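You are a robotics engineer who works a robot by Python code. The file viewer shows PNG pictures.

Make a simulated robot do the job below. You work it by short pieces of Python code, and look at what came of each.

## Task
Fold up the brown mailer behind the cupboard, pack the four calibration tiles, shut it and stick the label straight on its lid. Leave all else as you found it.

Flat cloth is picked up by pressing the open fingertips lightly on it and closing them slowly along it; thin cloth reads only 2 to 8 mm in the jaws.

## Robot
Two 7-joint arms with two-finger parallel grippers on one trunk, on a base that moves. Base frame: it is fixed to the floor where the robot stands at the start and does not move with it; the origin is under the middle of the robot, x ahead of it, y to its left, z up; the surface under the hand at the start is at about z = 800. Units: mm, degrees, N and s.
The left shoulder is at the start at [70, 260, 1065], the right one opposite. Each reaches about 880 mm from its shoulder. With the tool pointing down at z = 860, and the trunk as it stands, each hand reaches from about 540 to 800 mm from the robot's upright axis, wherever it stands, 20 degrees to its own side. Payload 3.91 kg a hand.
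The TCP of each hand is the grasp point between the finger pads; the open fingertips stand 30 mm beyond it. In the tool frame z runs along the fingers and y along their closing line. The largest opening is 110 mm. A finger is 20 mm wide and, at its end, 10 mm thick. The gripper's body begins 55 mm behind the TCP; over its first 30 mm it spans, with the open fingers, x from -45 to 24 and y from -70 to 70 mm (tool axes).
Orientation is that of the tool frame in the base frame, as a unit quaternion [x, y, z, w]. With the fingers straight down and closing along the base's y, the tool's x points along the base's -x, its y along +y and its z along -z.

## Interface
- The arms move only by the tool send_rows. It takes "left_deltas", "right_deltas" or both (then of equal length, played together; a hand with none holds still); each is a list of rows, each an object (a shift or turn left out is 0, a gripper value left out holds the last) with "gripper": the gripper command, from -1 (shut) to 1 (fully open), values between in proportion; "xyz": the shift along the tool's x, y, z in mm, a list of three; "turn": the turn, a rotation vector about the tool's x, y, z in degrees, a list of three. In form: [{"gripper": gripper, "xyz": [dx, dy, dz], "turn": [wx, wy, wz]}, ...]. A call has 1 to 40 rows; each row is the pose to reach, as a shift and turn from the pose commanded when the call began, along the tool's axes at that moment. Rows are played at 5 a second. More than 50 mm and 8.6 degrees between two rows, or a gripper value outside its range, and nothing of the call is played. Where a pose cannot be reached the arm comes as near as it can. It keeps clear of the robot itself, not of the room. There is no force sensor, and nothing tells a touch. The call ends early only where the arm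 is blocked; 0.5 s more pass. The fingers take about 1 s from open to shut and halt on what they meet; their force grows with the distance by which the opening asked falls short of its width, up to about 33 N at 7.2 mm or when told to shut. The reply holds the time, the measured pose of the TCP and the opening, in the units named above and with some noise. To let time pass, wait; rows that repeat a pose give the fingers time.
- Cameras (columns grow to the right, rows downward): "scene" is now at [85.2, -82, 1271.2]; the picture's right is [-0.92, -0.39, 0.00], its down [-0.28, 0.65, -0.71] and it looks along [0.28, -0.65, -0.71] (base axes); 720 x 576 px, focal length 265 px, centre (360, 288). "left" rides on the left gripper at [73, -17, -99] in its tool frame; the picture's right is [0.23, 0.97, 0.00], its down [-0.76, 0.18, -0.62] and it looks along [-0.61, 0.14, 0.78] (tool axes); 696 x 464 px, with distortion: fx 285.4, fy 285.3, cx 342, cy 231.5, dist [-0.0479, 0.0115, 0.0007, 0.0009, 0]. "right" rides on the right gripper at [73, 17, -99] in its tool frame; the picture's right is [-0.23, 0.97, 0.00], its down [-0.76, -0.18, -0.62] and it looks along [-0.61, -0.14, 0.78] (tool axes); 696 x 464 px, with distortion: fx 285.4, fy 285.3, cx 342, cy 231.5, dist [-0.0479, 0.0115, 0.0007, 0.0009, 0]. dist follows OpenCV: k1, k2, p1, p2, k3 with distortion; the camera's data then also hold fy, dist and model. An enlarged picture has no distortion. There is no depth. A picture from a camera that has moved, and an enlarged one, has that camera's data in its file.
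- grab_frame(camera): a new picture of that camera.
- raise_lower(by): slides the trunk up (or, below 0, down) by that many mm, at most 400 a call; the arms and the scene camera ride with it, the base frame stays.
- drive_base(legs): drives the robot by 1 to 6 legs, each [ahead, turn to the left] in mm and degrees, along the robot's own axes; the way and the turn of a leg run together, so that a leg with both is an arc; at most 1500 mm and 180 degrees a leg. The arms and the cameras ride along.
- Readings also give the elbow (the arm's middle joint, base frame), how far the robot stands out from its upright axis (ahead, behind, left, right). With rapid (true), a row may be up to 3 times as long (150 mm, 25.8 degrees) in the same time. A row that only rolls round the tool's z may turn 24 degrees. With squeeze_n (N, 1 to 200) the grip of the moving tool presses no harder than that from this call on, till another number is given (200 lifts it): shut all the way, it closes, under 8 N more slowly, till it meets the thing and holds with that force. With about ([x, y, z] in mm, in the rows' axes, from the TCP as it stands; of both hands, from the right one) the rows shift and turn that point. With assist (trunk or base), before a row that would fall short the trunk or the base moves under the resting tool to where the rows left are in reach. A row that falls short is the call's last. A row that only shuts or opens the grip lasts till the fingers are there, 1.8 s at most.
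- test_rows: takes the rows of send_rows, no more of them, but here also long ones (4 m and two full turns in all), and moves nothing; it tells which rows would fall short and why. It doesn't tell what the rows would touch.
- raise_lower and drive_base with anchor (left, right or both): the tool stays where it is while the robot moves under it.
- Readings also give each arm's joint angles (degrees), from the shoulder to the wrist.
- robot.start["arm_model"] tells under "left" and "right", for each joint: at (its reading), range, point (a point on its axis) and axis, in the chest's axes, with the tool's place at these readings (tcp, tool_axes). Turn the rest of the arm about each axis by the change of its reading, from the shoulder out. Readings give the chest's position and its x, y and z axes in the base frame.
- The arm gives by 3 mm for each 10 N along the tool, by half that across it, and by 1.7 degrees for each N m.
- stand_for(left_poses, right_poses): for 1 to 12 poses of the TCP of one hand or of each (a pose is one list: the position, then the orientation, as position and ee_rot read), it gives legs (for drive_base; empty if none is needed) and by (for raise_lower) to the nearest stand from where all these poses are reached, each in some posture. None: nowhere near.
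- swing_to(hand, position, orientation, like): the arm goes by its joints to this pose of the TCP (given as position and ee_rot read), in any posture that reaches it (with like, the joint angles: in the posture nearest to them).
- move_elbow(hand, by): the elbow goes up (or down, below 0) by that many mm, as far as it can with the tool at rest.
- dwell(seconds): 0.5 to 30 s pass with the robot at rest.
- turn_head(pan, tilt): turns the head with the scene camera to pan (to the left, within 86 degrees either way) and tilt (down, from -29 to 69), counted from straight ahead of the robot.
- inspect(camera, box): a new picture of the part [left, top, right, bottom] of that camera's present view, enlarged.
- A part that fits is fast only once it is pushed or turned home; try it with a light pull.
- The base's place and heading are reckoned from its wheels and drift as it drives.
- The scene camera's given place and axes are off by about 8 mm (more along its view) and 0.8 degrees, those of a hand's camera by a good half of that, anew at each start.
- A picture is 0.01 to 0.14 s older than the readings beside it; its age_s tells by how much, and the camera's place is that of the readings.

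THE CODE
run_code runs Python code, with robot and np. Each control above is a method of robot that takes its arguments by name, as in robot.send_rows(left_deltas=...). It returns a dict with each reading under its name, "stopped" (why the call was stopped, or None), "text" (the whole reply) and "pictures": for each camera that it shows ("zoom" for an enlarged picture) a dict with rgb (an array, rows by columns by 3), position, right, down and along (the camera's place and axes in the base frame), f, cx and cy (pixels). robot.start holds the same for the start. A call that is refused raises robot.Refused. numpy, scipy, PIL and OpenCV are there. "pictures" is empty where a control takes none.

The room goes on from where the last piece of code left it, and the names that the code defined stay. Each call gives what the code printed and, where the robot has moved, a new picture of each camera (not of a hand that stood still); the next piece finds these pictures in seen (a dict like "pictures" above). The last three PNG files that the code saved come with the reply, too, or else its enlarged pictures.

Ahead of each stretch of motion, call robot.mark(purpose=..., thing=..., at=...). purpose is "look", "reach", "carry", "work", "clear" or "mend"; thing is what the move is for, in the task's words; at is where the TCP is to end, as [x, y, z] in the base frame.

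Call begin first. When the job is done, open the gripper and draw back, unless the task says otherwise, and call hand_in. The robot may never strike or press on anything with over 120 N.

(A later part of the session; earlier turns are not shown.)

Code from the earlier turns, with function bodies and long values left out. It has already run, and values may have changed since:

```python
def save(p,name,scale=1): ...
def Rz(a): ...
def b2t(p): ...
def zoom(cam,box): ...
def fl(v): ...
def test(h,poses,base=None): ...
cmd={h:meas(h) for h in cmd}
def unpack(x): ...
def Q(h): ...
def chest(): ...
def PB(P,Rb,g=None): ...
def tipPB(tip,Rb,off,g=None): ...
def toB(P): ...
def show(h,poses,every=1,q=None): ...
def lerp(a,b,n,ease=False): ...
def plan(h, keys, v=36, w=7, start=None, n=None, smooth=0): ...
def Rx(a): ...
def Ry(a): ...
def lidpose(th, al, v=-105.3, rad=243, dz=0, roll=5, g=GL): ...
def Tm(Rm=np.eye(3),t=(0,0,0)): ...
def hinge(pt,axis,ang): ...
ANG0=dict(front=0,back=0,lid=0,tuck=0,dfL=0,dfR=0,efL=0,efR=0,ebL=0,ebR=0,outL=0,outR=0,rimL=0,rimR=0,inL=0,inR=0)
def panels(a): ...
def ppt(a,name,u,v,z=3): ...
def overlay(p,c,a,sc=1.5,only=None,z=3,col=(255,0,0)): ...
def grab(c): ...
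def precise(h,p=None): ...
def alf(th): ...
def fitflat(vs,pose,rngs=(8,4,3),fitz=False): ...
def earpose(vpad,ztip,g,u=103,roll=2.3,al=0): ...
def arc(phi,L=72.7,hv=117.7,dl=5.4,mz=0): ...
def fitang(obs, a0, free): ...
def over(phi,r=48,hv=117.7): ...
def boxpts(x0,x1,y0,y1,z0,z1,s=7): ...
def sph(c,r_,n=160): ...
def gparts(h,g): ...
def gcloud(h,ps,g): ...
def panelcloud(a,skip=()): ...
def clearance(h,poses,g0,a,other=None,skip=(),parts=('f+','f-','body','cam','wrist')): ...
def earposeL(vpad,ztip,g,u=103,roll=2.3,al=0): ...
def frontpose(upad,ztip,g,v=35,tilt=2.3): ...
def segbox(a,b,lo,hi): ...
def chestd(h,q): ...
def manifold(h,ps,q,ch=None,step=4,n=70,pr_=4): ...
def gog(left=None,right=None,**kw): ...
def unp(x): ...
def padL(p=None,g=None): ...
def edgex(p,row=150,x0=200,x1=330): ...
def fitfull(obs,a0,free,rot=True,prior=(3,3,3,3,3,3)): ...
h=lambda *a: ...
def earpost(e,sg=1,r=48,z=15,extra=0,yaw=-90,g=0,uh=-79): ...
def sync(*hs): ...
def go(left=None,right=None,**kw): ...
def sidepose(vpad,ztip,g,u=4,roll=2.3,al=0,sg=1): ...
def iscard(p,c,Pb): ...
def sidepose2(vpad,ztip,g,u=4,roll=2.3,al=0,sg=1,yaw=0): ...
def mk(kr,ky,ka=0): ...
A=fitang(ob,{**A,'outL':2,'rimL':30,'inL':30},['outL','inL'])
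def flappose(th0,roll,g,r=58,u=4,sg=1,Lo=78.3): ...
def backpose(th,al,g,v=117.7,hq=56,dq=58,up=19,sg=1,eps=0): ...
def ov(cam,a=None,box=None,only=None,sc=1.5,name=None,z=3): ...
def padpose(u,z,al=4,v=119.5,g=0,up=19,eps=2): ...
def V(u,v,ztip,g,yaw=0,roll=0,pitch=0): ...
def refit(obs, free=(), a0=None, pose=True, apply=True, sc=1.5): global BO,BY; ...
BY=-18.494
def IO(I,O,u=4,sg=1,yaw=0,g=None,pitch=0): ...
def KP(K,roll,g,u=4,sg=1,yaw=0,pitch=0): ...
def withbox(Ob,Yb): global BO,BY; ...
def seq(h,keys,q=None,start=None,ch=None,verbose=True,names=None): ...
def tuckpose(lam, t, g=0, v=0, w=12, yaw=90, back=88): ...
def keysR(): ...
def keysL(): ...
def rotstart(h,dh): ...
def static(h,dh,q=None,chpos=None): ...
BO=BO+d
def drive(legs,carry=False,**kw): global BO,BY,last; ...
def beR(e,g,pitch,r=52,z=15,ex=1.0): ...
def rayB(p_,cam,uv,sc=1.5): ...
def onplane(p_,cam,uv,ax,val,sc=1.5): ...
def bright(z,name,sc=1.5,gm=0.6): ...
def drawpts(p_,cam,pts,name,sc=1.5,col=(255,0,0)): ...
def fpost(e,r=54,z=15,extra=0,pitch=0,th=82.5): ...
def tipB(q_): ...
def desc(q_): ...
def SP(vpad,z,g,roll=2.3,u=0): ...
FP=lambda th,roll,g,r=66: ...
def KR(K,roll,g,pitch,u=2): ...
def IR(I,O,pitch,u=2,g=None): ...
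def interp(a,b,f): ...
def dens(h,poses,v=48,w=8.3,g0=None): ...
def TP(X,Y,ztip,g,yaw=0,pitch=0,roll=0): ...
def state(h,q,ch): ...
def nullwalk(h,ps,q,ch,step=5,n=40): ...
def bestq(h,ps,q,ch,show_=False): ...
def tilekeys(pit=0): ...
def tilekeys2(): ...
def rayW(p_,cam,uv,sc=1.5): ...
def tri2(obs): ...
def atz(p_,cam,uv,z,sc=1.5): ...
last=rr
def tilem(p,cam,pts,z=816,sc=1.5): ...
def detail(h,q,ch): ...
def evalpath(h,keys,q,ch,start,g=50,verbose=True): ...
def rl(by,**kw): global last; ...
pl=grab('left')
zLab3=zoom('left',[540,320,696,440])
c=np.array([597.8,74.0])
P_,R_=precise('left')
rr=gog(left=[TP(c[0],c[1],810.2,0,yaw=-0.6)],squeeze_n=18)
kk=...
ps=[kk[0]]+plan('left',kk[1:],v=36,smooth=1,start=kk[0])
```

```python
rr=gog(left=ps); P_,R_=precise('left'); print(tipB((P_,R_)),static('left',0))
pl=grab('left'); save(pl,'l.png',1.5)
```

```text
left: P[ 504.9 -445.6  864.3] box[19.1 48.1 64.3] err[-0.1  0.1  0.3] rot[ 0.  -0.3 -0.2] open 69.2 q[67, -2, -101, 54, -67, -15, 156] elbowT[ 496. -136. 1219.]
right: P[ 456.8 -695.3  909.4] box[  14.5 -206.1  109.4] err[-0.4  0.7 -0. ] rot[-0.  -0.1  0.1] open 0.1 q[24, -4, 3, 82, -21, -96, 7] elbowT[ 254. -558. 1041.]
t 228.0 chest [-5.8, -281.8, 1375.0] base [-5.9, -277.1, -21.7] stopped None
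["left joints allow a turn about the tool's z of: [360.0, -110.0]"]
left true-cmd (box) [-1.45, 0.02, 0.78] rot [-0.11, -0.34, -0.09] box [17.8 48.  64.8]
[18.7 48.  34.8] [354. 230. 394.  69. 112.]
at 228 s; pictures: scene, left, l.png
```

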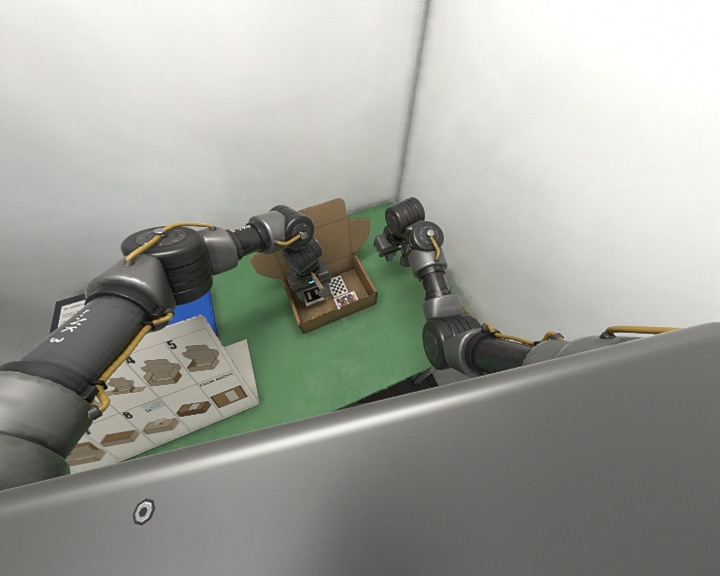

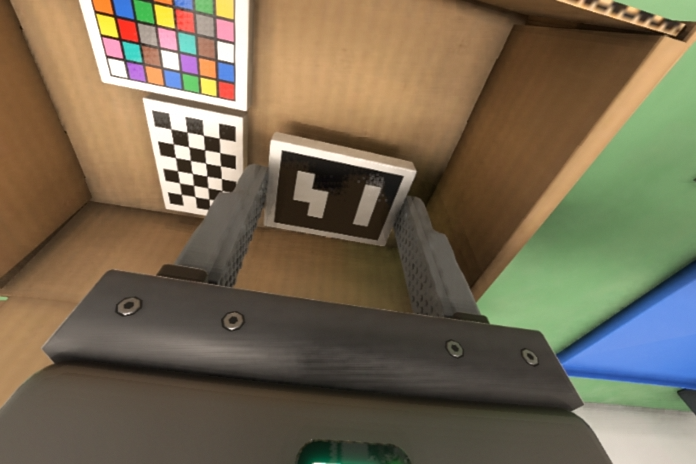

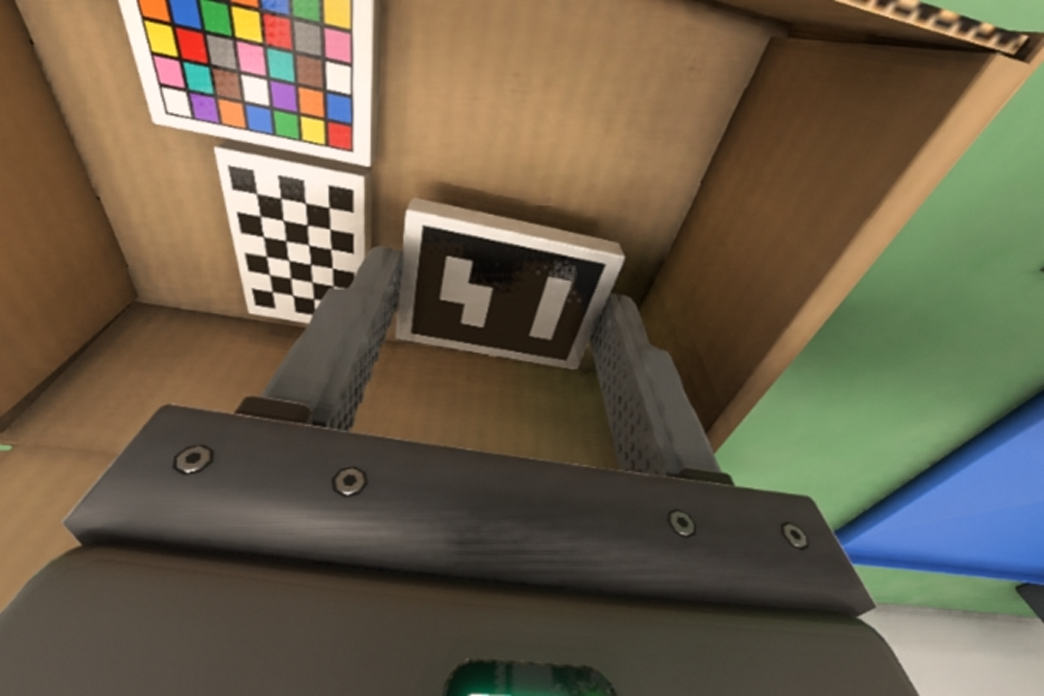

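```python
print([toB(atz(pl,'left',uv,813)).round(1) for uv in [(371,166),(153,122),(365,176),(216,148)]])
ps=[V(23,48,20,0,pitch=-0.5),V(25,48,11,0),V(25,48,6.5,0)]
rr=gog(left=ps); P_,R_=precise('left'); print(tipB((P_,R_)),static('left',0))
kb=[V(22,48,34,77,yaw=-1,pitch=-1.5),V(17,49,66,77,yaw=-5,pitch=-4),V(14,66,98,77,yaw=-11,pitch=-6),V(14,150,102,80,yaw=-18,pitch=-6),TP(618,-150,892,82,yaw=-17,pitch=-3),TP(622,-50,866,82,yaw=-8,pitch=0),TP(616,80,852,82,yaw=3,pitch=0),TP(604,162,838,82,yaw=7.5,pitch=0)]
o=seq('left',kb+[TP(602.3,167.3,810,82,yaw=7.5)])
psb=plan('left',kb,v=42,smooth=1)
clearance('left',psb,77,A,skip=('base',)); print(len(psb),test('left',psb))
```

```text
[array([-8.3, -3. , 13. ]), array([ -8.8, -73.2,  13. ]), array([-4.5, -5. , 13. ]), array([ -4.2, -54.4,  13. ])]
left: P[ 509.8 -445.8  838.9] box[24.  48.8 38.9] err[-1.   0.8  2.4] rot[ 0.1 -0.1 -0.1] open 69.2 q[64, -5, -102, 43, -65, -10, 150] elbowT[ 481. -156. 1208.]
right: P[ 456.8 -694.8  911. ] box[  14.4 -205.6  111. ] err[-0.5  1.2  1.6] rot[-0.  -0.1  0.1] open 0.1 q[24, -4, 3, 82, -21, -96, 7] elbowT[ 254. -558. 1041.]
t 228.9 chest [-8.3, -280.9, 1375.3] base [-5.9, -277.1, -21.7] stopped None
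["left joints allow a turn about the tool's z of: [350.0, -120.0]"]
left true-cmd (box) [-0.94, 0.17, 2.95] rot [0.22, -0.22, -0.07] box [24.1 48.2 39.4]
[24.2 48.3  9.4] [354. 224. 400.  61.  86.]
l 0 [67, -2, -100, 52, -68, -14, 155] e 0.0 wall 353 back 225 cup 394 board 64 table 98 trunk 70
l 1 [69, 1, -99, 63, -71, -18, 159] e 0.1 wall 354 back 234 cup 389 board 76 table 128 trunk 79
l 2 [72, 5, -99, 75, -74, -20, 160] e 0.1 wall 362 back 245 cup 381 board 93 table 159 trunk 88
l 3 [73, 18, -100, 89, -74, -22, 154] e 0.0 wall 398 back 250 cup 322 board 92 table 176 trunk 102
l 4 [74, 28, -100, 83, -69, -15, 138] e 0.1 wall 483 back 202 cup 257 board 45 table 169 trunk 125
l 5 [71, 38, -101, 80, -65, -11, 133] e 0.0 wall 574 back 189 cup 192 board 43 table 144 trunk 143
l 6 [68, 51, -101, 76, -59, -7, 129] e 0.1 wall 673 back 192 cup 117 board 57 table 130 trunk 160
l 7 [65, 56, -102, 70, -55, -2, 123] e 0.0 wall 741 back 206 cup 86 board 57 table 116 trunk 179
l 8 [62, 54, -103, 65, -51, -1, 121] e 0.0 wall 744 back 218 cup 91 board 54 table 88 trunk 180
left {'f+': (2, 'inL', 1), 'f-': (20, 'rimL', 4), 'body': (23, 'dfL', 5), 'table': (123, 'body', 14), 'cam': (79, 'front', 0), 'wrist': (32, 'tuck', 0)}
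15 every row is in reach
at 229 s; pictures: scene, left
```

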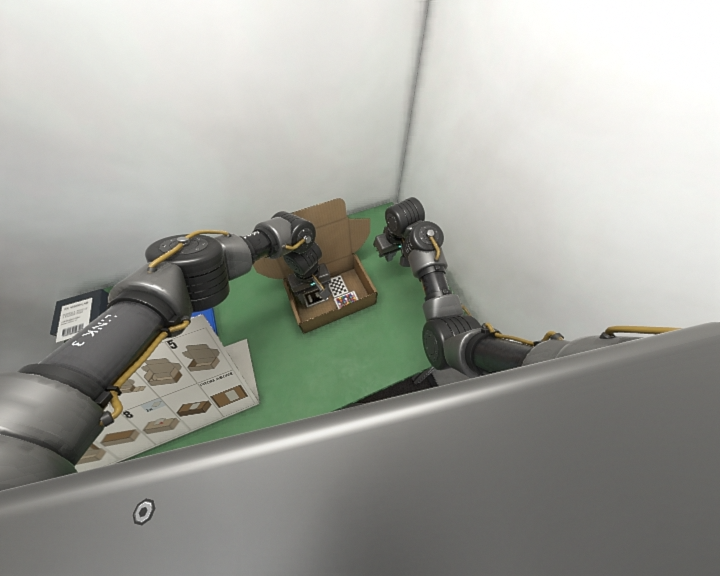

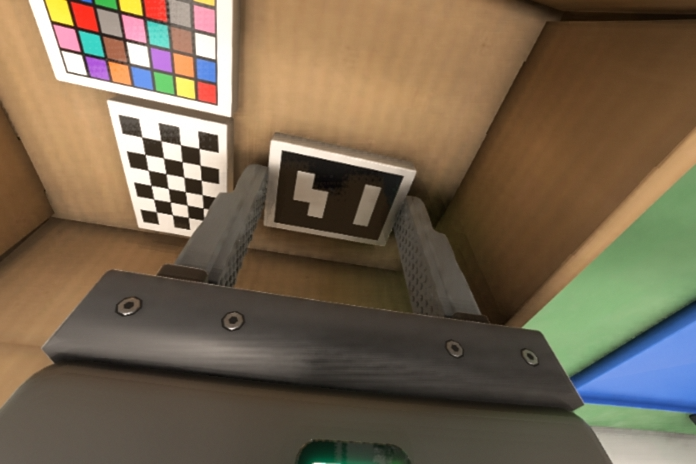

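```python
robot.mark(purpose='clear',thing='marker calibration tile',at=fl(kb[1][0]))
rr=gog(left=[V(25,48,8,77)],quiet=True)
robot.mark(purpose='reach',thing='dot calibration tile',at=fl(TP(602.3,167.3,810,82,yaw=7.5)[0]))
k1=[V(23,48,28,77,yaw=-1,pitch=-1),V(19,47,58,77,yaw=-4,pitch=-3),V(15,50,86,77,yaw=-8,pitch=-5)]
kb=[V(14,74,102,77,yaw=-12,pitch=-6),V(14,150,103,80,yaw=-18,pitch=-6),TP(618,-150,892,82,yaw=-17,pitch=-3),TP(622,-50,866,82,yaw=-8,pitch=0),TP(616,80,852,80,yaw=3,pitch=0),TP(604,162,838,80,yaw=7.5,pitch=0)]
psb=k1+plan('left',kb,v=42,smooth=1,start=k1[-1])
clearance('left',psb,77,A,skip=('base',))
rr=gog(left=psb); P_,R_=precise('left'); print(static('left',0))
pl=grab('left'); save(pl,'l.png',1.5)
z_=ov('scene',box=[250,190,420,350])
```

```text
left {'f+': (13, 'inL', 0), 'f-': (21, 'rimL', 5), 'body': (22, 'lid', 0), 'table': (113, 'body', 0), 'cam': (64, 'front', 0), 'wrist': (22, 'tuck', 0)}
left: P[625.1  40.2 868.8] box[ 54.4 547.4  68.8] err[ 1.1 -0.1  0.8] rot[ 0.1  0.  -0.2] open 80.3 q[65, 56, -102, 70, -54, -3, 122] elbowT[ 424.  221. 1271.]
right: P[ 457.9 -694.4  909.6] box[  15.4 -205.   109.6] err[0.5 1.8 0.2] rot[-0.  -0.1  0.1] open 0.1 q[24, -4, 3, 82, -21, -96, 7] elbowT[ 250. -559. 1046.]
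t 233.3 chest [-6.5, -280.3, 1377.5] base [-5.9, -277.1, -21.7] stopped None
["left joints allow a turn about the tool's z of: [310.0, -60.0]"]
left true-cmd (box) [-0.0, -0.19, 0.39] rot [0.1, -0.12, -0.02] box [ 53.2 547.3  68.4]
[748. 217.  86.  58. 116.]
at 233 s; pictures: scene, left, l.png, ov_scene.png
```

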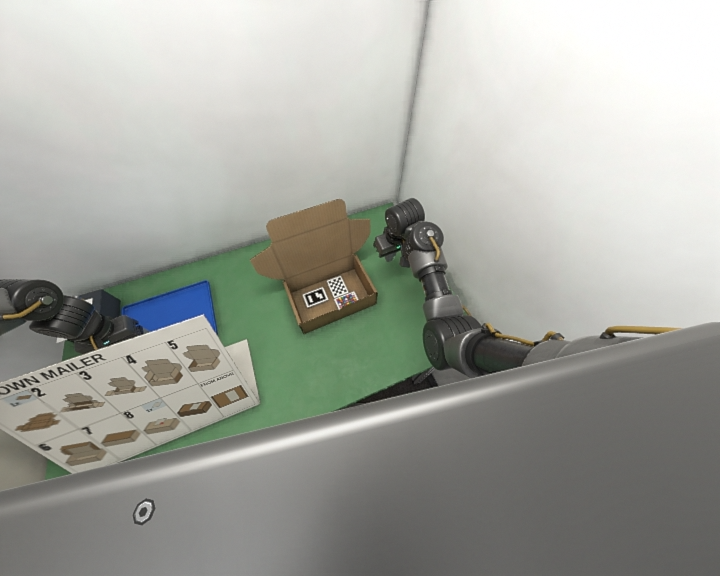

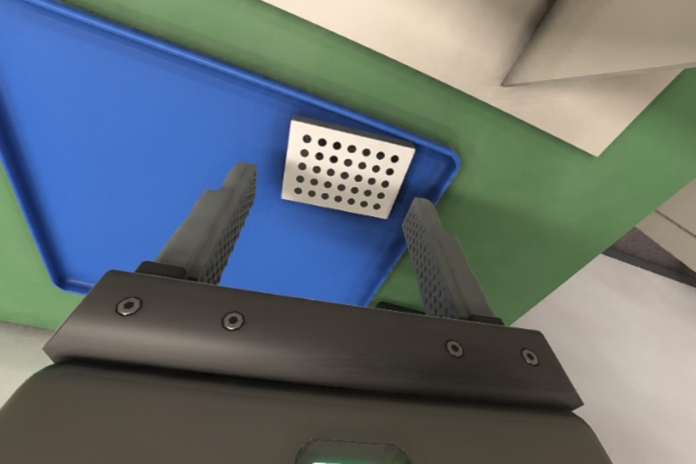

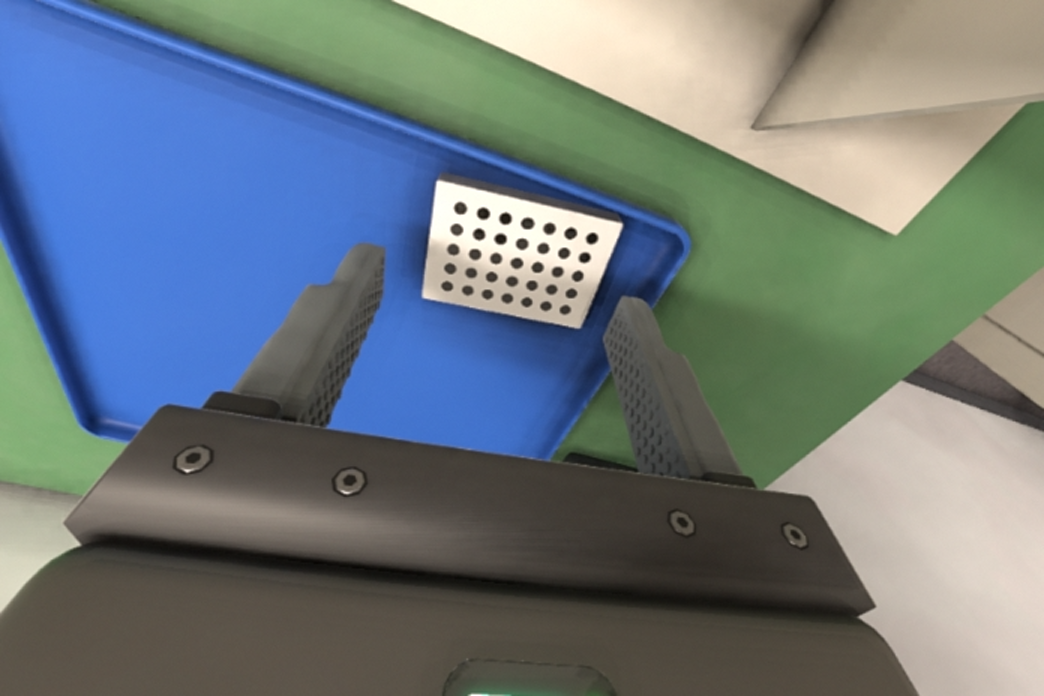

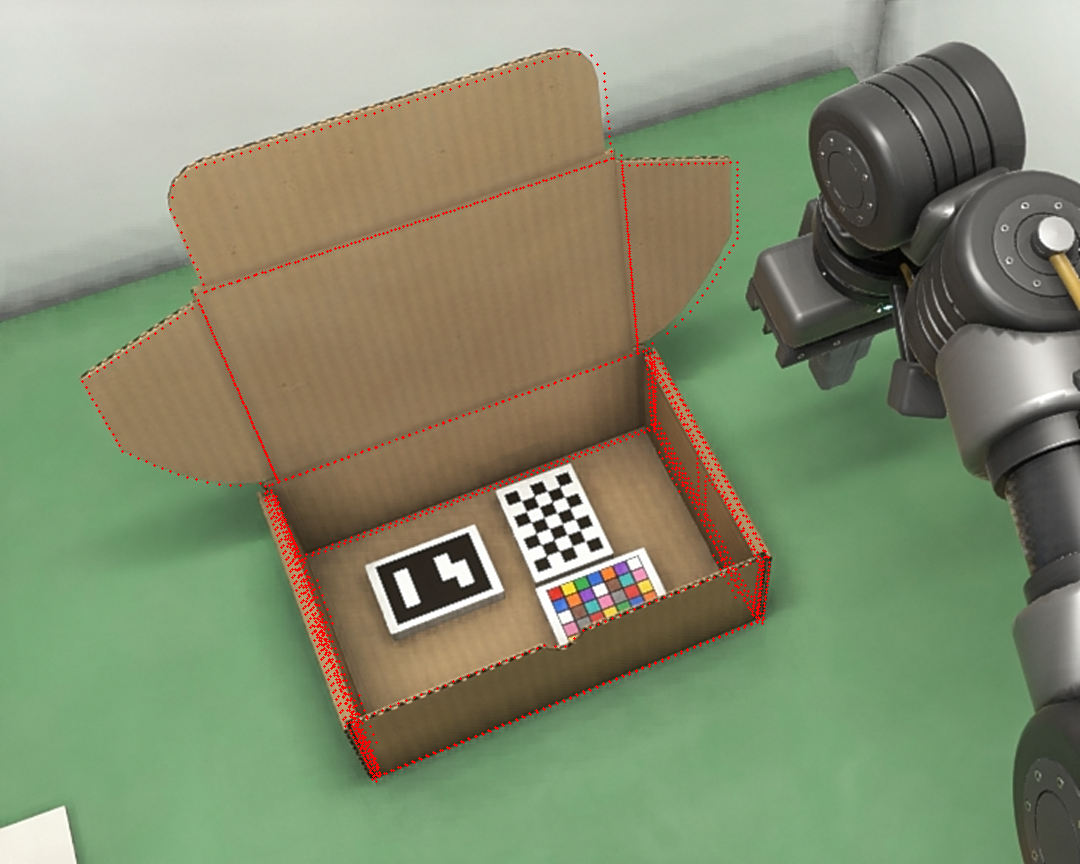

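```python
X4=tilem(pl,'left',[(438,180),(623,222),(581,328),(422,297)])
print('rim outer',[b2t(atz(pl,'left',uv,814)).round(1) for uv in [(690,250),(655,305),(555,452)]])
print('floor edge',[b2t(atz(pl,'left',uv,805)).round(1) for uv in [(655,250),(618,310),(535,440)]])
z5=zoom('left',[380,120,480,240]); bright(z5,'z.png',1.5,0.7)
```

```text
centre T [601.5 167.  816. ] edges [(68.4, 97.6), (49.8, 8.1), (69.5, -82.9), (49.2, -173.1)]
rim outer [array([573.6, 229. , 814. ]), array([600.8, 230.1, 814. ]), array([707.9, 231.2, 814. ])]
floor edge [array([581.6, 220.7, 805. ]), array([613.4, 221.1, 805. ]), array([712.1, 220.9, 805. ])]
at 233 s; pictures: z.png
```

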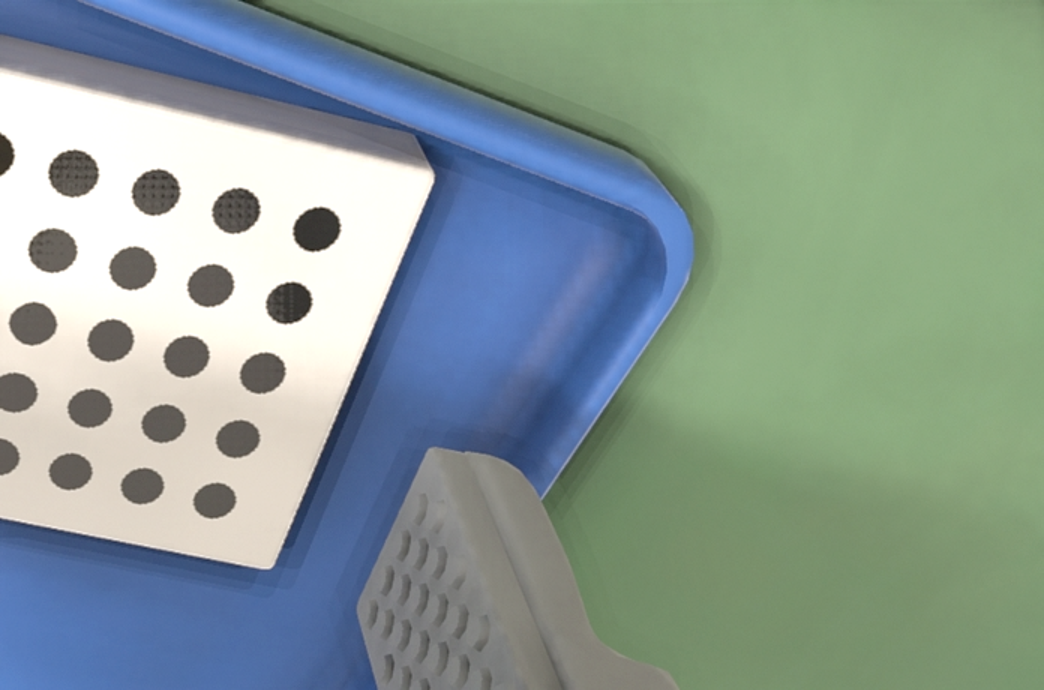

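```python
c=np.array([601.7,166.7])
ps=[TP(c[0]+1,c[1]-1,826,78,yaw=7.5),TP(c[0],c[1],817,78,yaw=7.5),TP(c[0],c[1],810.3,78,yaw=7.5)]
rr=gog(left=ps); P_,R_=precise('left'); print(b2t(P_+R_[:,2]*30))
```

```text
left: P[623.9  44.9 841.3] box[ 52.4 551.8  41.3] err[ 1.3 -0.5  1. ] rot[-0.   0.1 -0.1] open 78.5 q[61, 54, -102, 65, -51, -1, 120] elbowT[ 425.  214. 1254.]
right: P[ 457.9 -694.2  909.8] box[  15.4 -204.8  109.8] err[0.5 2.  0.4] rot[-0.  -0.1  0.1] open 0.1 q[24, -4, 3, 82, -21, -96, 7] elbowT[ 250. -559. 1046.]
t 234.3 chest [-6.5, -279.8, 1377.5] base [-5.9, -277.1, -21.7] stopped None
["left joints allow a turn about the tool's z of: [310.0, -60.0]"]
left true-cmd (box) [0.07, 0.31, -0.54] rot [0.13, -0.0, -0.07] box [ 51.1 552.5  39.8]
[601.8 167.1 809.8]
at 234 s; pictures: scene, left
```

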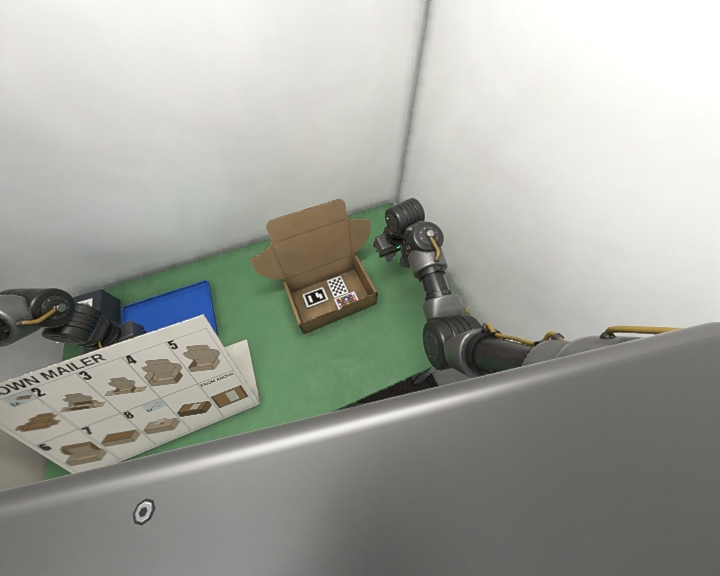

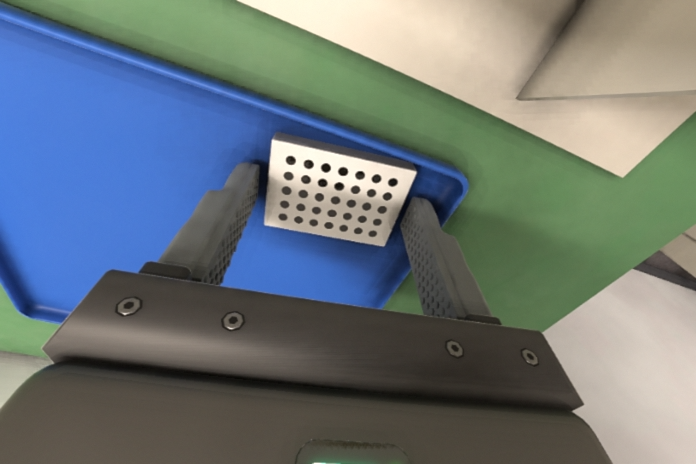

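```python
rr=gog(left=[TP(c[0],c[1],810.3,0,yaw=7.5)],squeeze_n=18)
kk=[TP(603,166,824,0,yaw=7.5),TP(610,150,844,0,yaw=6),TP(618,70,855,0,yaw=0),TP(621,-50,868,0,yaw=-10,pitch=0),TP(616,-150,894,0,yaw=-18,pitch=-3),V(6,150,103,0,yaw=-19,pitch=-4),V(-14,74,99,0,yaw=-15,pitch=-3),V(-27,50,66,0,yaw=-9,pitch=-1),V(-31,49,34,0,yaw=-4,pitch=0)]
ps=[kk[0]]+plan('left',kk[1:],v=38,smooth=1,start=kk[0])
o=seq('left',kk+[V(-32,49,9,0,yaw=-1)])
clearance('left',[(p[0],p[1],70) for p in ps],70,A,skip=('base',)); print(test('left',ps+[V(-32,49,9,0,yaw=-1)]))
```

```text
left: P[622.7  45.5 841.4] box[ 51.1 552.2  41.4] err[ 0.  -0.1  1.1] rot[ 0.   0.  -0.1] open 69.0 q[61, 54, -102, 65, -51, -1, 120] elbowT[ 423.  213. 1257.]
right: P[ 457.8 -694.4  909.7] box[  15.3 -205.   109.7] err[0.4 1.8 0.3] rot[-0.  -0.1  0.1] open 0.1 q[24, -4, 3, 82, -21, -96, 7] elbowT[ 250. -559. 1046.]
t 235.4 chest [-6.6, -280.1, 1377.5] base [-5.9, -277.1, -21.7] stopped None
["left joints allow a turn about the tool's z of: [310.0, -60.0]"]
l 0 [63, 55, -101, 68, -53, -2, 121] e 0.1 wall 746 back 218 cup 89 board 59 table 95 trunk 181
l 1 [65, 56, -101, 71, -56, -3, 122] e 0.0 wall 746 back 210 cup 89 board 59 table 112 trunk 183
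l 2 [68, 50, -100, 77, -60, -8, 127] e 0.0 wall 737 back 198 cup 99 board 59 table 125 trunk 174
l 3 [70, 38, -100, 80, -65, -12, 132] e 0.0 wall 641 back 189 cup 135 board 54 table 136 trunk 154
l 4 [73, 28, -100, 84, -70, -16, 138] e 0.0 wall 541 back 193 cup 209 board 41 table 154 trunk 137
l 5 [72, 17, -99, 89, -75, -20, 153] e 0.1 wall 454 back 218 cup 274 board 48 table 174 trunk 118
l 6 [72, 6, -98, 80, -76, -19, 160] e 0.0 wall 378 back 257 cup 359 board 101 table 176 trunk 95
l 7 [68, 2, -99, 71, -74, -19, 162] e 0.0 wall 353 back 265 cup 382 board 77 table 144 trunk 83
l 8 [65, 0, -100, 65, -70, -19, 162] e 0.0 wall 353 back 266 cup 387 board 56 table 112 trunk 76
l 9 [62, -1, -100, 61, -67, -19, 161] e 0.0 wall 353 back 266 cup 389 board 43 table 87 trunk 70
left {'f+': (11, 'inL', 15), 'f-': (23, 'rimL', 12), 'body': (24, 'dfL', 10), 'table': (109, 'body', 0), 'cam': (83, 'front', 16), 'wrist': (59, 'dfL', 10)}
every row is in reach
at 235 s; pictures: scene, left
```

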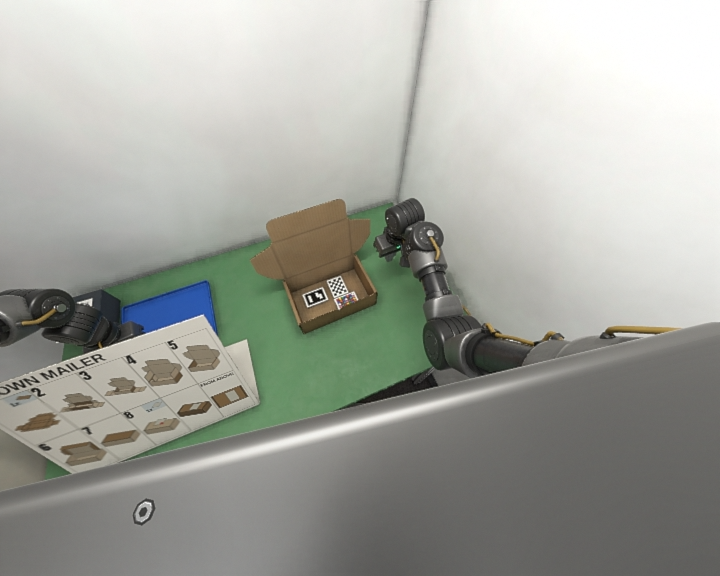

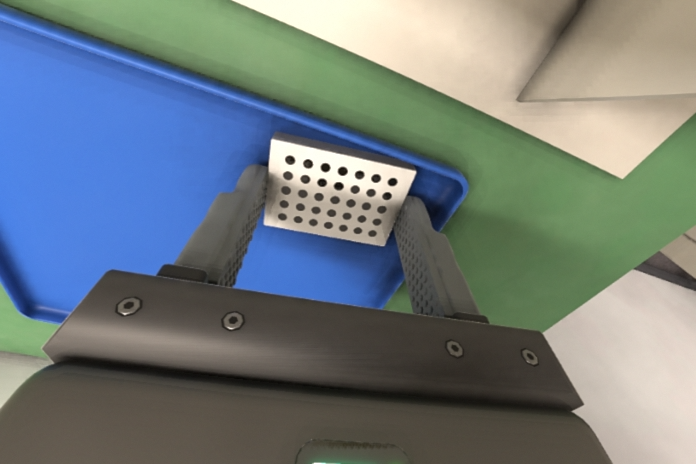

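```python
robot.mark(purpose='carry',thing='dot calibration tile',at=fl(V(-32,49,9,0)[0]))
rr=gog(left=ps); P_,R_=precise('left'); print(tipB((P_,R_)),static('left',0))
pl=grab('left'); save(pl,'l.png',1.5)
```

```text
left: P[ 454.5 -435.   862.9] box[-32.4  50.   62.9] err[-1.4  1.  -1.1] rot[-0.1 -0.2 -0.2] open 69.0 q[64, 1, -99, 66, -70, -20, 162] elbowT[ 492. -120. 1210.]
right: P[ 457.8 -694.5  909.7] box[  15.3 -205.1  109.7] err[0.4 1.7 0.3] rot[-0.  -0.1  0.1] open 0.1 q[24, -4, 3, 82, -21, -96, 7] elbowT[ 250. -559. 1046.]
t 239.3 chest [-6.1, -281.6, 1379.4] base [-5.9, -277.1, -21.7] stopped None
["left joints allow a turn about the tool's z of: [360.0, -20.0]"]
left true-cmd (box) [-2.63, -0.08, -1.71] rot [-0.14, -0.4, -0.21] box [-33.6  48.9  62.3]
[-33.4  48.8  32.3] [354. 268. 389.  57. 112.]
at 239 s; pictures: scene, left, l.png
```

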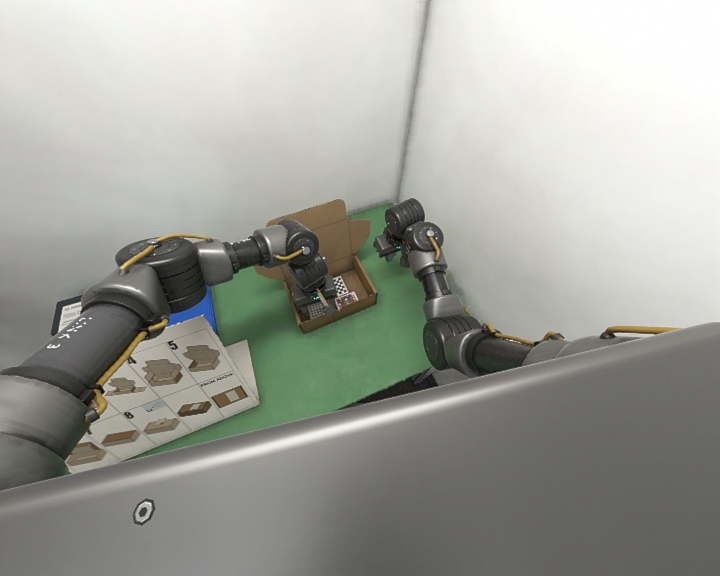

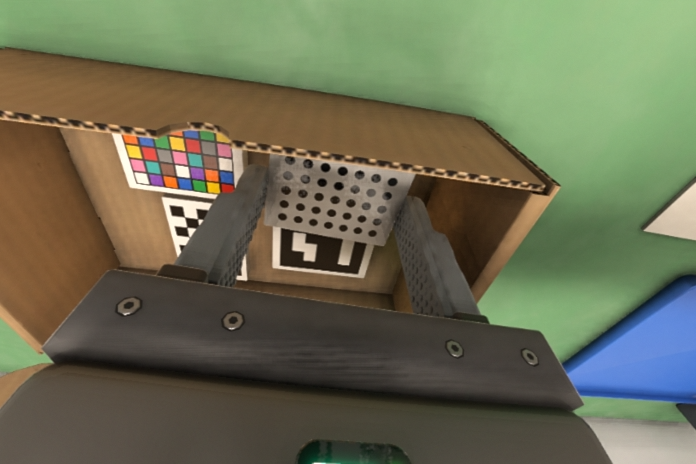

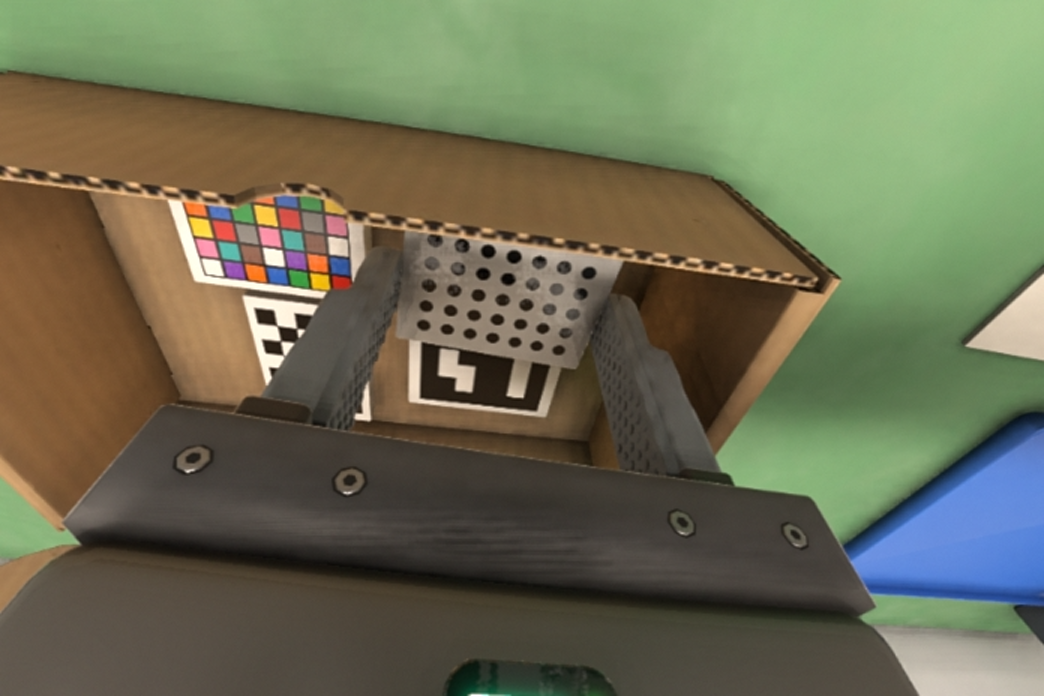

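```python
ps=[V(-30,49.5,22,0,yaw=-2),V(-29.5,49.5,14,0,yaw=-0.5),V(-29.5,49.5,9.5,0,yaw=0)]
rr=gog(left=ps); P_,R_=precise('left'); print(tipB((P_,R_)),static('left',0))
```

```text
left: P[ 456.4 -434.8  837.9] box[-30.5  50.5  37.9] err[-1.   1.  -1.6] rot[ 0.   0.  -0.1] open 69.0 q[62, 0, -100, 60, -68, -20, 161] elbowT[ 485. -127. 1196.]
right: P[ 457.7 -694.6  909.7] box[  15.2 -205.3  109.7] err[0.3 1.5 0.3] rot[-0.  -0.1  0.1] open 0.1 q[24, -4, 3, 82, -21, -96, 7] elbowT[ 250. -559. 1046.]
t 240.1 chest [-6.3, -281.8, 1379.4] base [-5.9, -277.1, -21.7] stopped None
["left joints allow a turn about the tool's z of: [360.0, -80.0]"]
left true-cmd (box) [-1.05, -0.95, -0.62] rot [-0.0, -0.06, -0.1] box [-30.6  48.6  38.9]
[-30.5  48.6   8.9] [355. 264. 391.  44.  89.]
at 240 s; pictures: scene, left
```

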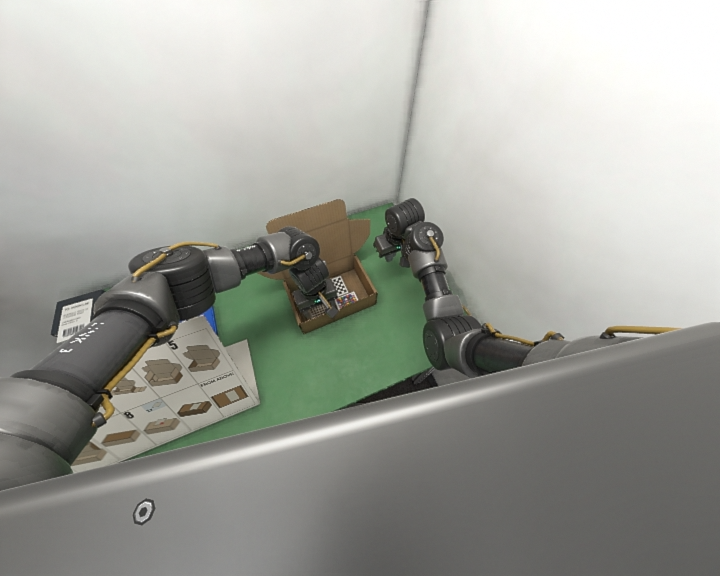

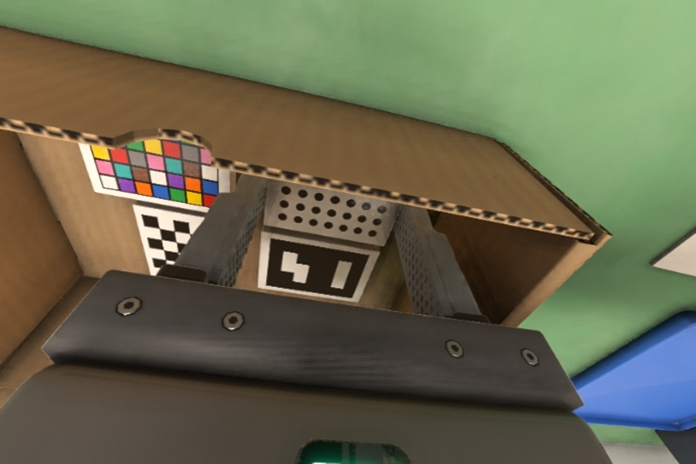

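```python
print(ANG0)
print(last['text'])
def PP(a,panel,u,v,zdir,ysign,g,z=1.5):
    T_=panels(a)[0][panel]; tip=(T_@[u,v,z,1])[:3]; Rp=T_[:3,:3]
    zt=Rp@(np.array(zdir,float)/np.linalg.norm(zdir)); yt=Rp[:,2]*ysign; xt=np.cross(yt,zt)
    Rw=Rz(BY)@np.c_[xt,yt,zt]
    return (BO+Rz(BY)@tip-Rw[:,2]*30,Rw,g)
def DF(h,a,g,s=108,w=54,tau=22,flip=1,off=0):
    sg=1 if h=='left' else -1; t=np.radians(tau)
    zd=np.array([-np.cos(t),-sg*np.sin(t),0])
    ps=PP(a,'df'+('L' if sg>0 else 'R'),152+s-zd[0]*off,sg*(110.5+w)-zd[1]*off,zd,1,g)
    # camera outward (flip=1) or inward (flip=-1)
    T_=panels(a)[0]['df'+('L' if sg>0 else 'R')]; out=Rz(BY)@T_[:3,1]*sg
    if (ps[1][:,0]@out)*flip<0: ps=(ps[0],ps[1]@np.diag([-1,-1,1.]),g)
    return ps
def TK(a,g,v=0,w=45,cam=1,off=0):
    ps=PP(a,'tuck',302+w+off,v,[-1,0,0],1,g)
    if (ps[1][:,0]@(Rz(BY)@[0,1,0]))*cam<0: ps=(ps[0],ps[1]@np.diag([-1,-1,1.]),g)
    return ps
for hh in('left','right'): print(desc(DF(hh,A,20)),desc(DF(hh,{**A,'dfL':100,'dfR':100,'back':90,'lid':40},0)),sep='\n')
print(desc(TK(A,20)))
```

```text
{'front': 0, 'back': 0, 'lid': 0, 'tuck': 0, 'dfL': 0, 'dfR': 0, 'efL': 0, 'efR': 0, 'ebL': 0, 'ebR': 0, 'outL': 0, 'outR': 0, 'rimL': 0, 'rimR': 0, 'inL': 0, 'inR': 0}
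t: 240.1
left_position: [456.4, -434.8, 837.9]
left_ee_rot: [0.087, 0.996, 0.0, 0.0]
left_opening: 69.0
left_joint angles: [62.0, -0.5, -99.7, 60.3, -67.7, -19.7, 161.1]
left_elbow: [450.4, -219.0, 1196.2]
right_position: [457.7, -694.6, 909.7]
right_ee_rot: [0.085, 0.993, -0.006, 0.087]
right_opening: 0.1
right_joint angles: [23.7, -3.7, 3.0, 81.7, -21.1, -95.9, 7.3]
right_elbow: [135.8, -597.3, 1045.5]
left joints allow a turn about the tool's z of: [360.0, -80.0]
trunk travel left (down, up): [-887.0, 53.0]
robot x, y, heading: [-5.9, -277.1, -21.7]
stands out: [621.0, 284.0, 323.0, 323.0]
chest position: [-6.3, -281.8, 1379.4]
chest axes: [[0.9291, -0.3699, -0.0002], [0.3699, 0.9291, 0.0002], [0.0001, -0.0002, 1.0]]
head pan, tilt: [-12.0, 60.1]
tipc [ 93.3 164.5 184.2] z [-0.1 -0.4 -0.9] y [ 1.   0.  -0.1] g 20 f+ [103.3 164.5 183.3] f- [ 83.3 164.5 185.1]
tipc [-33.7 101.1 125.5] z [ 0.9  0.1 -0.5] y [-0.1  1.  -0.1] g 0 f+ [-33.7 101.1 125.5] f- [-33.7 101.1 125.5]
tipc [  93.3 -164.5  184.2] z [-0.1  0.4 -0.9] y [-1.  -0.   0.1] g 20 f+ [  83.3 -164.5  185.1] f- [ 103.3 -164.5  183.3]
tipc [ -33.7 -101.1  125.5] z [ 0.9 -0.1 -0.5] y [0.1 1.  0.1] g 0 f+ [ -33.7 -101.1  125.5] f- [ -33.7 -101.1  125.5]
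tipc [101.3  -0.  270.9] z [-0.1 -0.  -1. ] y [ 1.   0.  -0.1] g 20 f+ [111.2  -0.  269.9] f- [ 91.3  -0.  271.8]
at 240 s; pictures: none, as the robot has not moved
```

```python
def stand(dx=0,dh=0,z=1421,dy=0):
    ch=chest(); hd=np.radians(ch[1])
    return (np.array([ch[0][0]+dx*np.cos(hd)-dy*np.sin(hd),ch[0][1]+dx*np.sin(hd)+dy*np.cos(hd),z]),ch[1]+dh)
def ride(h,ch2):
    ch=chest(); Rm=Rz(ch2[1]-ch[1]); return (ch2[0]+Rm@(cmd[h][0]-ch[0]),Rm@cmd[h][1],0)
A1={**A,'tuck':50}
def flapseq(h,flip=1,phi=102,lam=42,tau=22):
    k={'pre':DF(h,A1,24,off=45,flip=flip,tau=tau),'pin':DF(h,A1,0,flip=flip,tau=tau)}
    for p in (35,70,phi): k['phi%d'%p]=DF(h,{**A1,'dfL':p,'dfR':p},0,flip=flip,tau=tau)
    for l in (lam//2,lam): k['lam%d'%l]=DF(h,{**A1,'dfL':phi-4,'dfR':phi-4,'back':89,'lid':l},0,flip=flip,tau=tau)
    k['out']=DF(h,{**A1,'dfL':phi-8,'dfR':phi-8,'back':89,'lid':lam},14,flip=flip,off=50,tau=tau)
    return k
def tuckseq(cam,v):
    k={'tpre':TK(A,24,v=v,cam=cam,off=40),'tpin':TK(A,0,v=v,cam=cam)}
    for t in (35,70,105): k['t%d'%t]=TK({**A,'tuck':t},0,v=v,cam=cam)
    k['tout']=TK({**A,'tuck':60},24,v=v,cam=cam,off=45)
    return k
for dx in (0,-100):
    ch2=stand(dx)
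    print('=== dx',dx, b2t(ch2[0]))
    k={'up':V(-20,49,110,30,yaw=-20),'o':V(0,150,200,30,yaw=-60),**flapseq('left')}
    seq('left',list(k.values()),ch=ch2,start=ride('left',ch2),names=list(k))
    k={'up':V(10,-170,300,20,yaw=50,pitch=-10),**tuckseq(-1,-50),'o':V(20,-170,290,20,yaw=70,pitch=-20),**flapseq('right')}
    seq('right',list(k.values()),ch=ch2,start=ride('right',ch2),names=list(k))
```

```text
=== dx 0 [  49.  -277.6 1421. ]
l up [69, 1, -101, 69, -72, -16, 149] e 0.0 wall 353 back 259 cup 388 board 97 table 148 trunk 75
l o [81, 18, -102, 94, -76, -10, 118] e 0.0 wall 374 back 248 cup 321 board 66 table 206 trunk 93
l pre [82, 32, -101, 79, -58, 12, 61] e 0.0 wall 487 back 141 cup 233 board 61 table 281 trunk 131
l pin [78, 28, -102, 75, -54, 10, 60] e 0.0 wall 548 back 142 cup 243 board 124 table 246 trunk 141
l phi35 [74, 32, -95, 94, -57, -16, 103] e 0.0 wall 507 back 155 cup 231 board 44 table 248 trunk 143
l phi70 [73, 22, -94, 97, -72, -32, 153] e 0.0 wall 449 back 213 cup 240 board 43 table 256 trunk 126
l phi102 [68, 13, -85, 80, -79, -34, 169] e 28.4 wall 407 back 228 cup 315 board 115 table 244 trunk 105
l lam21 [24, 6, -46, 100, -79, -106, 143] e 29.7 wall 400 back 263 cup 324 board 38 table 176 trunk 38
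l lam42 [44, 8, -102, 93, -53, -110, 171] e 0.0 wall 400 back 374 cup 350 board 9 table 86 trunk 56
l out [52, 7, -122, 105, -14, -115, 146] e 0.0 wall 402 back 346 cup 357 board 9 table 96 trunk 62
r up [18, -8, -1, 109, -12, -115, -48] e 89.4 wall 105 back 257 cup 818 board 360 table 190 trunk 16
r tpre [50, -18, -5, 62, -16, -115, -70] e 89.9 wall 143 back 133 cup 783 board 326 table 197 trunk 11
r tpin [52, -17, -12, 55, 0, -114, -81] e 5.1 wall 176 back 124 cup 781 board 331 table 335 trunk 40
r t35 [28, -5, -27, 98, -1, -97, -72] e 0.0 wall 150 back 148 cup 773 board 298 table 217 trunk 19
r t70 [42, 21, -92, 104, 54, -62, -58] e 0.0 wall -10 back 246 cup 775 board 285 table 204 trunk 35
r t105 [32, 11, -100, 70, 78, -15, -51] e 0.0 wall -1 back 321 cup 777 board 275 table 90 trunk 61
r tout [42, 20, -86, 115, 61, -79, -73] e 0.0 wall -6 back 328 cup 777 board 278 table 127 trunk 72
r o [27, -5, -7, 108, 0, -115, -74] e 0.4 wall 17 back 259 cup 797 board 310 table 213 trunk 29
r pre [52, -8, 19, 49, -2, -110, -103] e 1.0 wall 53 back 130 cup 832 board 363 table 226 trunk 24
r pin [50, -9, 19, 45, -2, -104, -103] e 0.0 wall 62 back 132 cup 861 board 388 table 246 trunk 54
r phi35 [34, -12, 10, 75, 13, -106, -80] e 0.0 wall 75 back 145 cup 822 board 355 table 246 trunk 21
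r phi70 [26, -7, -13, 89, 29, -101, -45] e 0.0 wall 115 back 203 cup 818 board 351 table 210 trunk 17
r phi102 [31, 0, -41, 88, 44, -102, -4] e 0.0 wall 116 back 251 cup 784 board 293 table 209 trunk 25
r lam21 [6, 3, -34, 107, 37, -68, -8] e 0.1 wall 101 back 283 cup 787 board 294 table 176 trunk 35
r lam42 [-8, 6, -31, 102, 23, -30, 6] e 0.0 wall 120 back 375 cup 804 board 300 table 86 trunk 35
r out [-14, 10, -32, 112, 24, -32, 2] e 0.0 wall 101 back 433 cup 808 board 305 table 96 trunk 32
=== dx -100 [ -49.3 -259.5 1421. ]
l up [71, -15, -111, 23, -67, 7, 124] e 0.0 wall 353 back 283 cup 376 board 121 table 143 trunk 59
l o [84, 10, -108, 65, -70, 3, 99] e 0.0 wall 374 back 248 cup 355 board 66 table 206 trunk 74
l pre [85, 12, -118, 38, -53, 38, 51] e 0.0 wall 487 back 141 cup 319 board 61 table 281 trunk 116
l pin [80, 7, -122, 30, -49, 42, 51] e 0.0 wall 548 back 142 cup 353 board 124 table 246 trunk 104
l phi35 [77, 21, -97, 65, -55, -2, 90] e 0.1 wall 507 back 155 cup 281 board 44 table 248 trunk 113
l phi70 [74, 16, -91, 70, -66, -23, 132] e 0.0 wall 449 back 213 cup 283 board 43 table 256 trunk 116
l phi102 [74, 1, -88, 52, -77, -30, 162] e 0.0 wall 398 back 260 cup 334 board 115 table 260 trunk 90
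l lam21 [58, 8, -84, 80, -76, -73, 172] e 0.1 wall 399 back 285 cup 356 board 94 table 176 trunk 82
l lam42 [58, 4, -112, 79, -46, -90, 172] e 0.0 wall 400 back 378 cup 356 board 90 table 86 trunk 71
l out [52, 8, -103, 90, -51, -101, 165] e 0.0 wall 402 back 430 cup 354 board 81 table 96 trunk 71
r up [47, -11, 13, 74, -38, -114, -30] e 0.0 wall 120 back 252 cup 824 board 382 table 223 trunk 31
r tpre [74, -20, -8, 17, 26, -94, -107] e 35.7 wall 138 back 158 cup 747 board 339 table 324 trunk 51
r tpin [70, -20, -7, 19, 25, -91, -106] e 39.8 wall 195 back 167 cup 747 board 321 table 353 trunk 62
r t35 [40, -10, -19, 74, -3, -85, -76] e 12.0 wall 180 back 160 cup 772 board 298 table 271 trunk 30
r t70 [26, 6, -43, 88, 19, -46, -72] e 0.0 wall 106 back 246 cup 775 board 285 table 219 trunk 30
r t105 [22, 0, -48, 58, 36, 14, -67] e 0.1 wall 105 back 321 cup 768 board 275 table 121 trunk 35
r tout [26, 5, -39, 99, 15, -67, -75] e 0.0 wall 97 back 328 cup 776 board 278 table 145 trunk 45
r o [40, -5, -7, 84, 6, -104, -80] e 0.0 wall 115 back 259 cup 797 board 310 table 224 trunk 32
r pre [65, -5, 21, 23, 7, -96, -110] e 58.3 wall 63 back 179 cup 839 board 401 table 287 trunk 44
r pin [60, -7, 22, 28, 0, -96, -104] e 69.1 wall 82 back 198 cup 864 board 427 table 265 trunk 75
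r phi35 [64, -10, 26, 20, 36, -76, -105] e 62.5 wall 81 back 180 cup 846 board 413 table 253 trunk 66
r phi70 [55, -22, 23, 45, 67, -67, -100] e 0.0 wall 115 back 203 cup 763 board 341 table 256 trunk 42
r phi102 [48, -23, -1, 47, 67, -68, -53] e 0.0 wall 176 back 251 cup 736 board 266 table 260 trunk 28
r lam21 [15, -23, 0, 89, 30, -58, -38] e 0.0 wall 205 back 283 cup 713 board 260 table 176 trunk -21
r lam42 [2, -21, 9, 88, -5, -28, -19] e 0.0 wall 204 back 375 cup 708 board 300 table 86 trunk -86
r out [-5, -20, 8, 99, -10, -34, -18] e 0.0 wall 198 back 433 cup 711 board 305 table 96 trunk -86
at 240 s; pictures: none, as the robot has not moved
```

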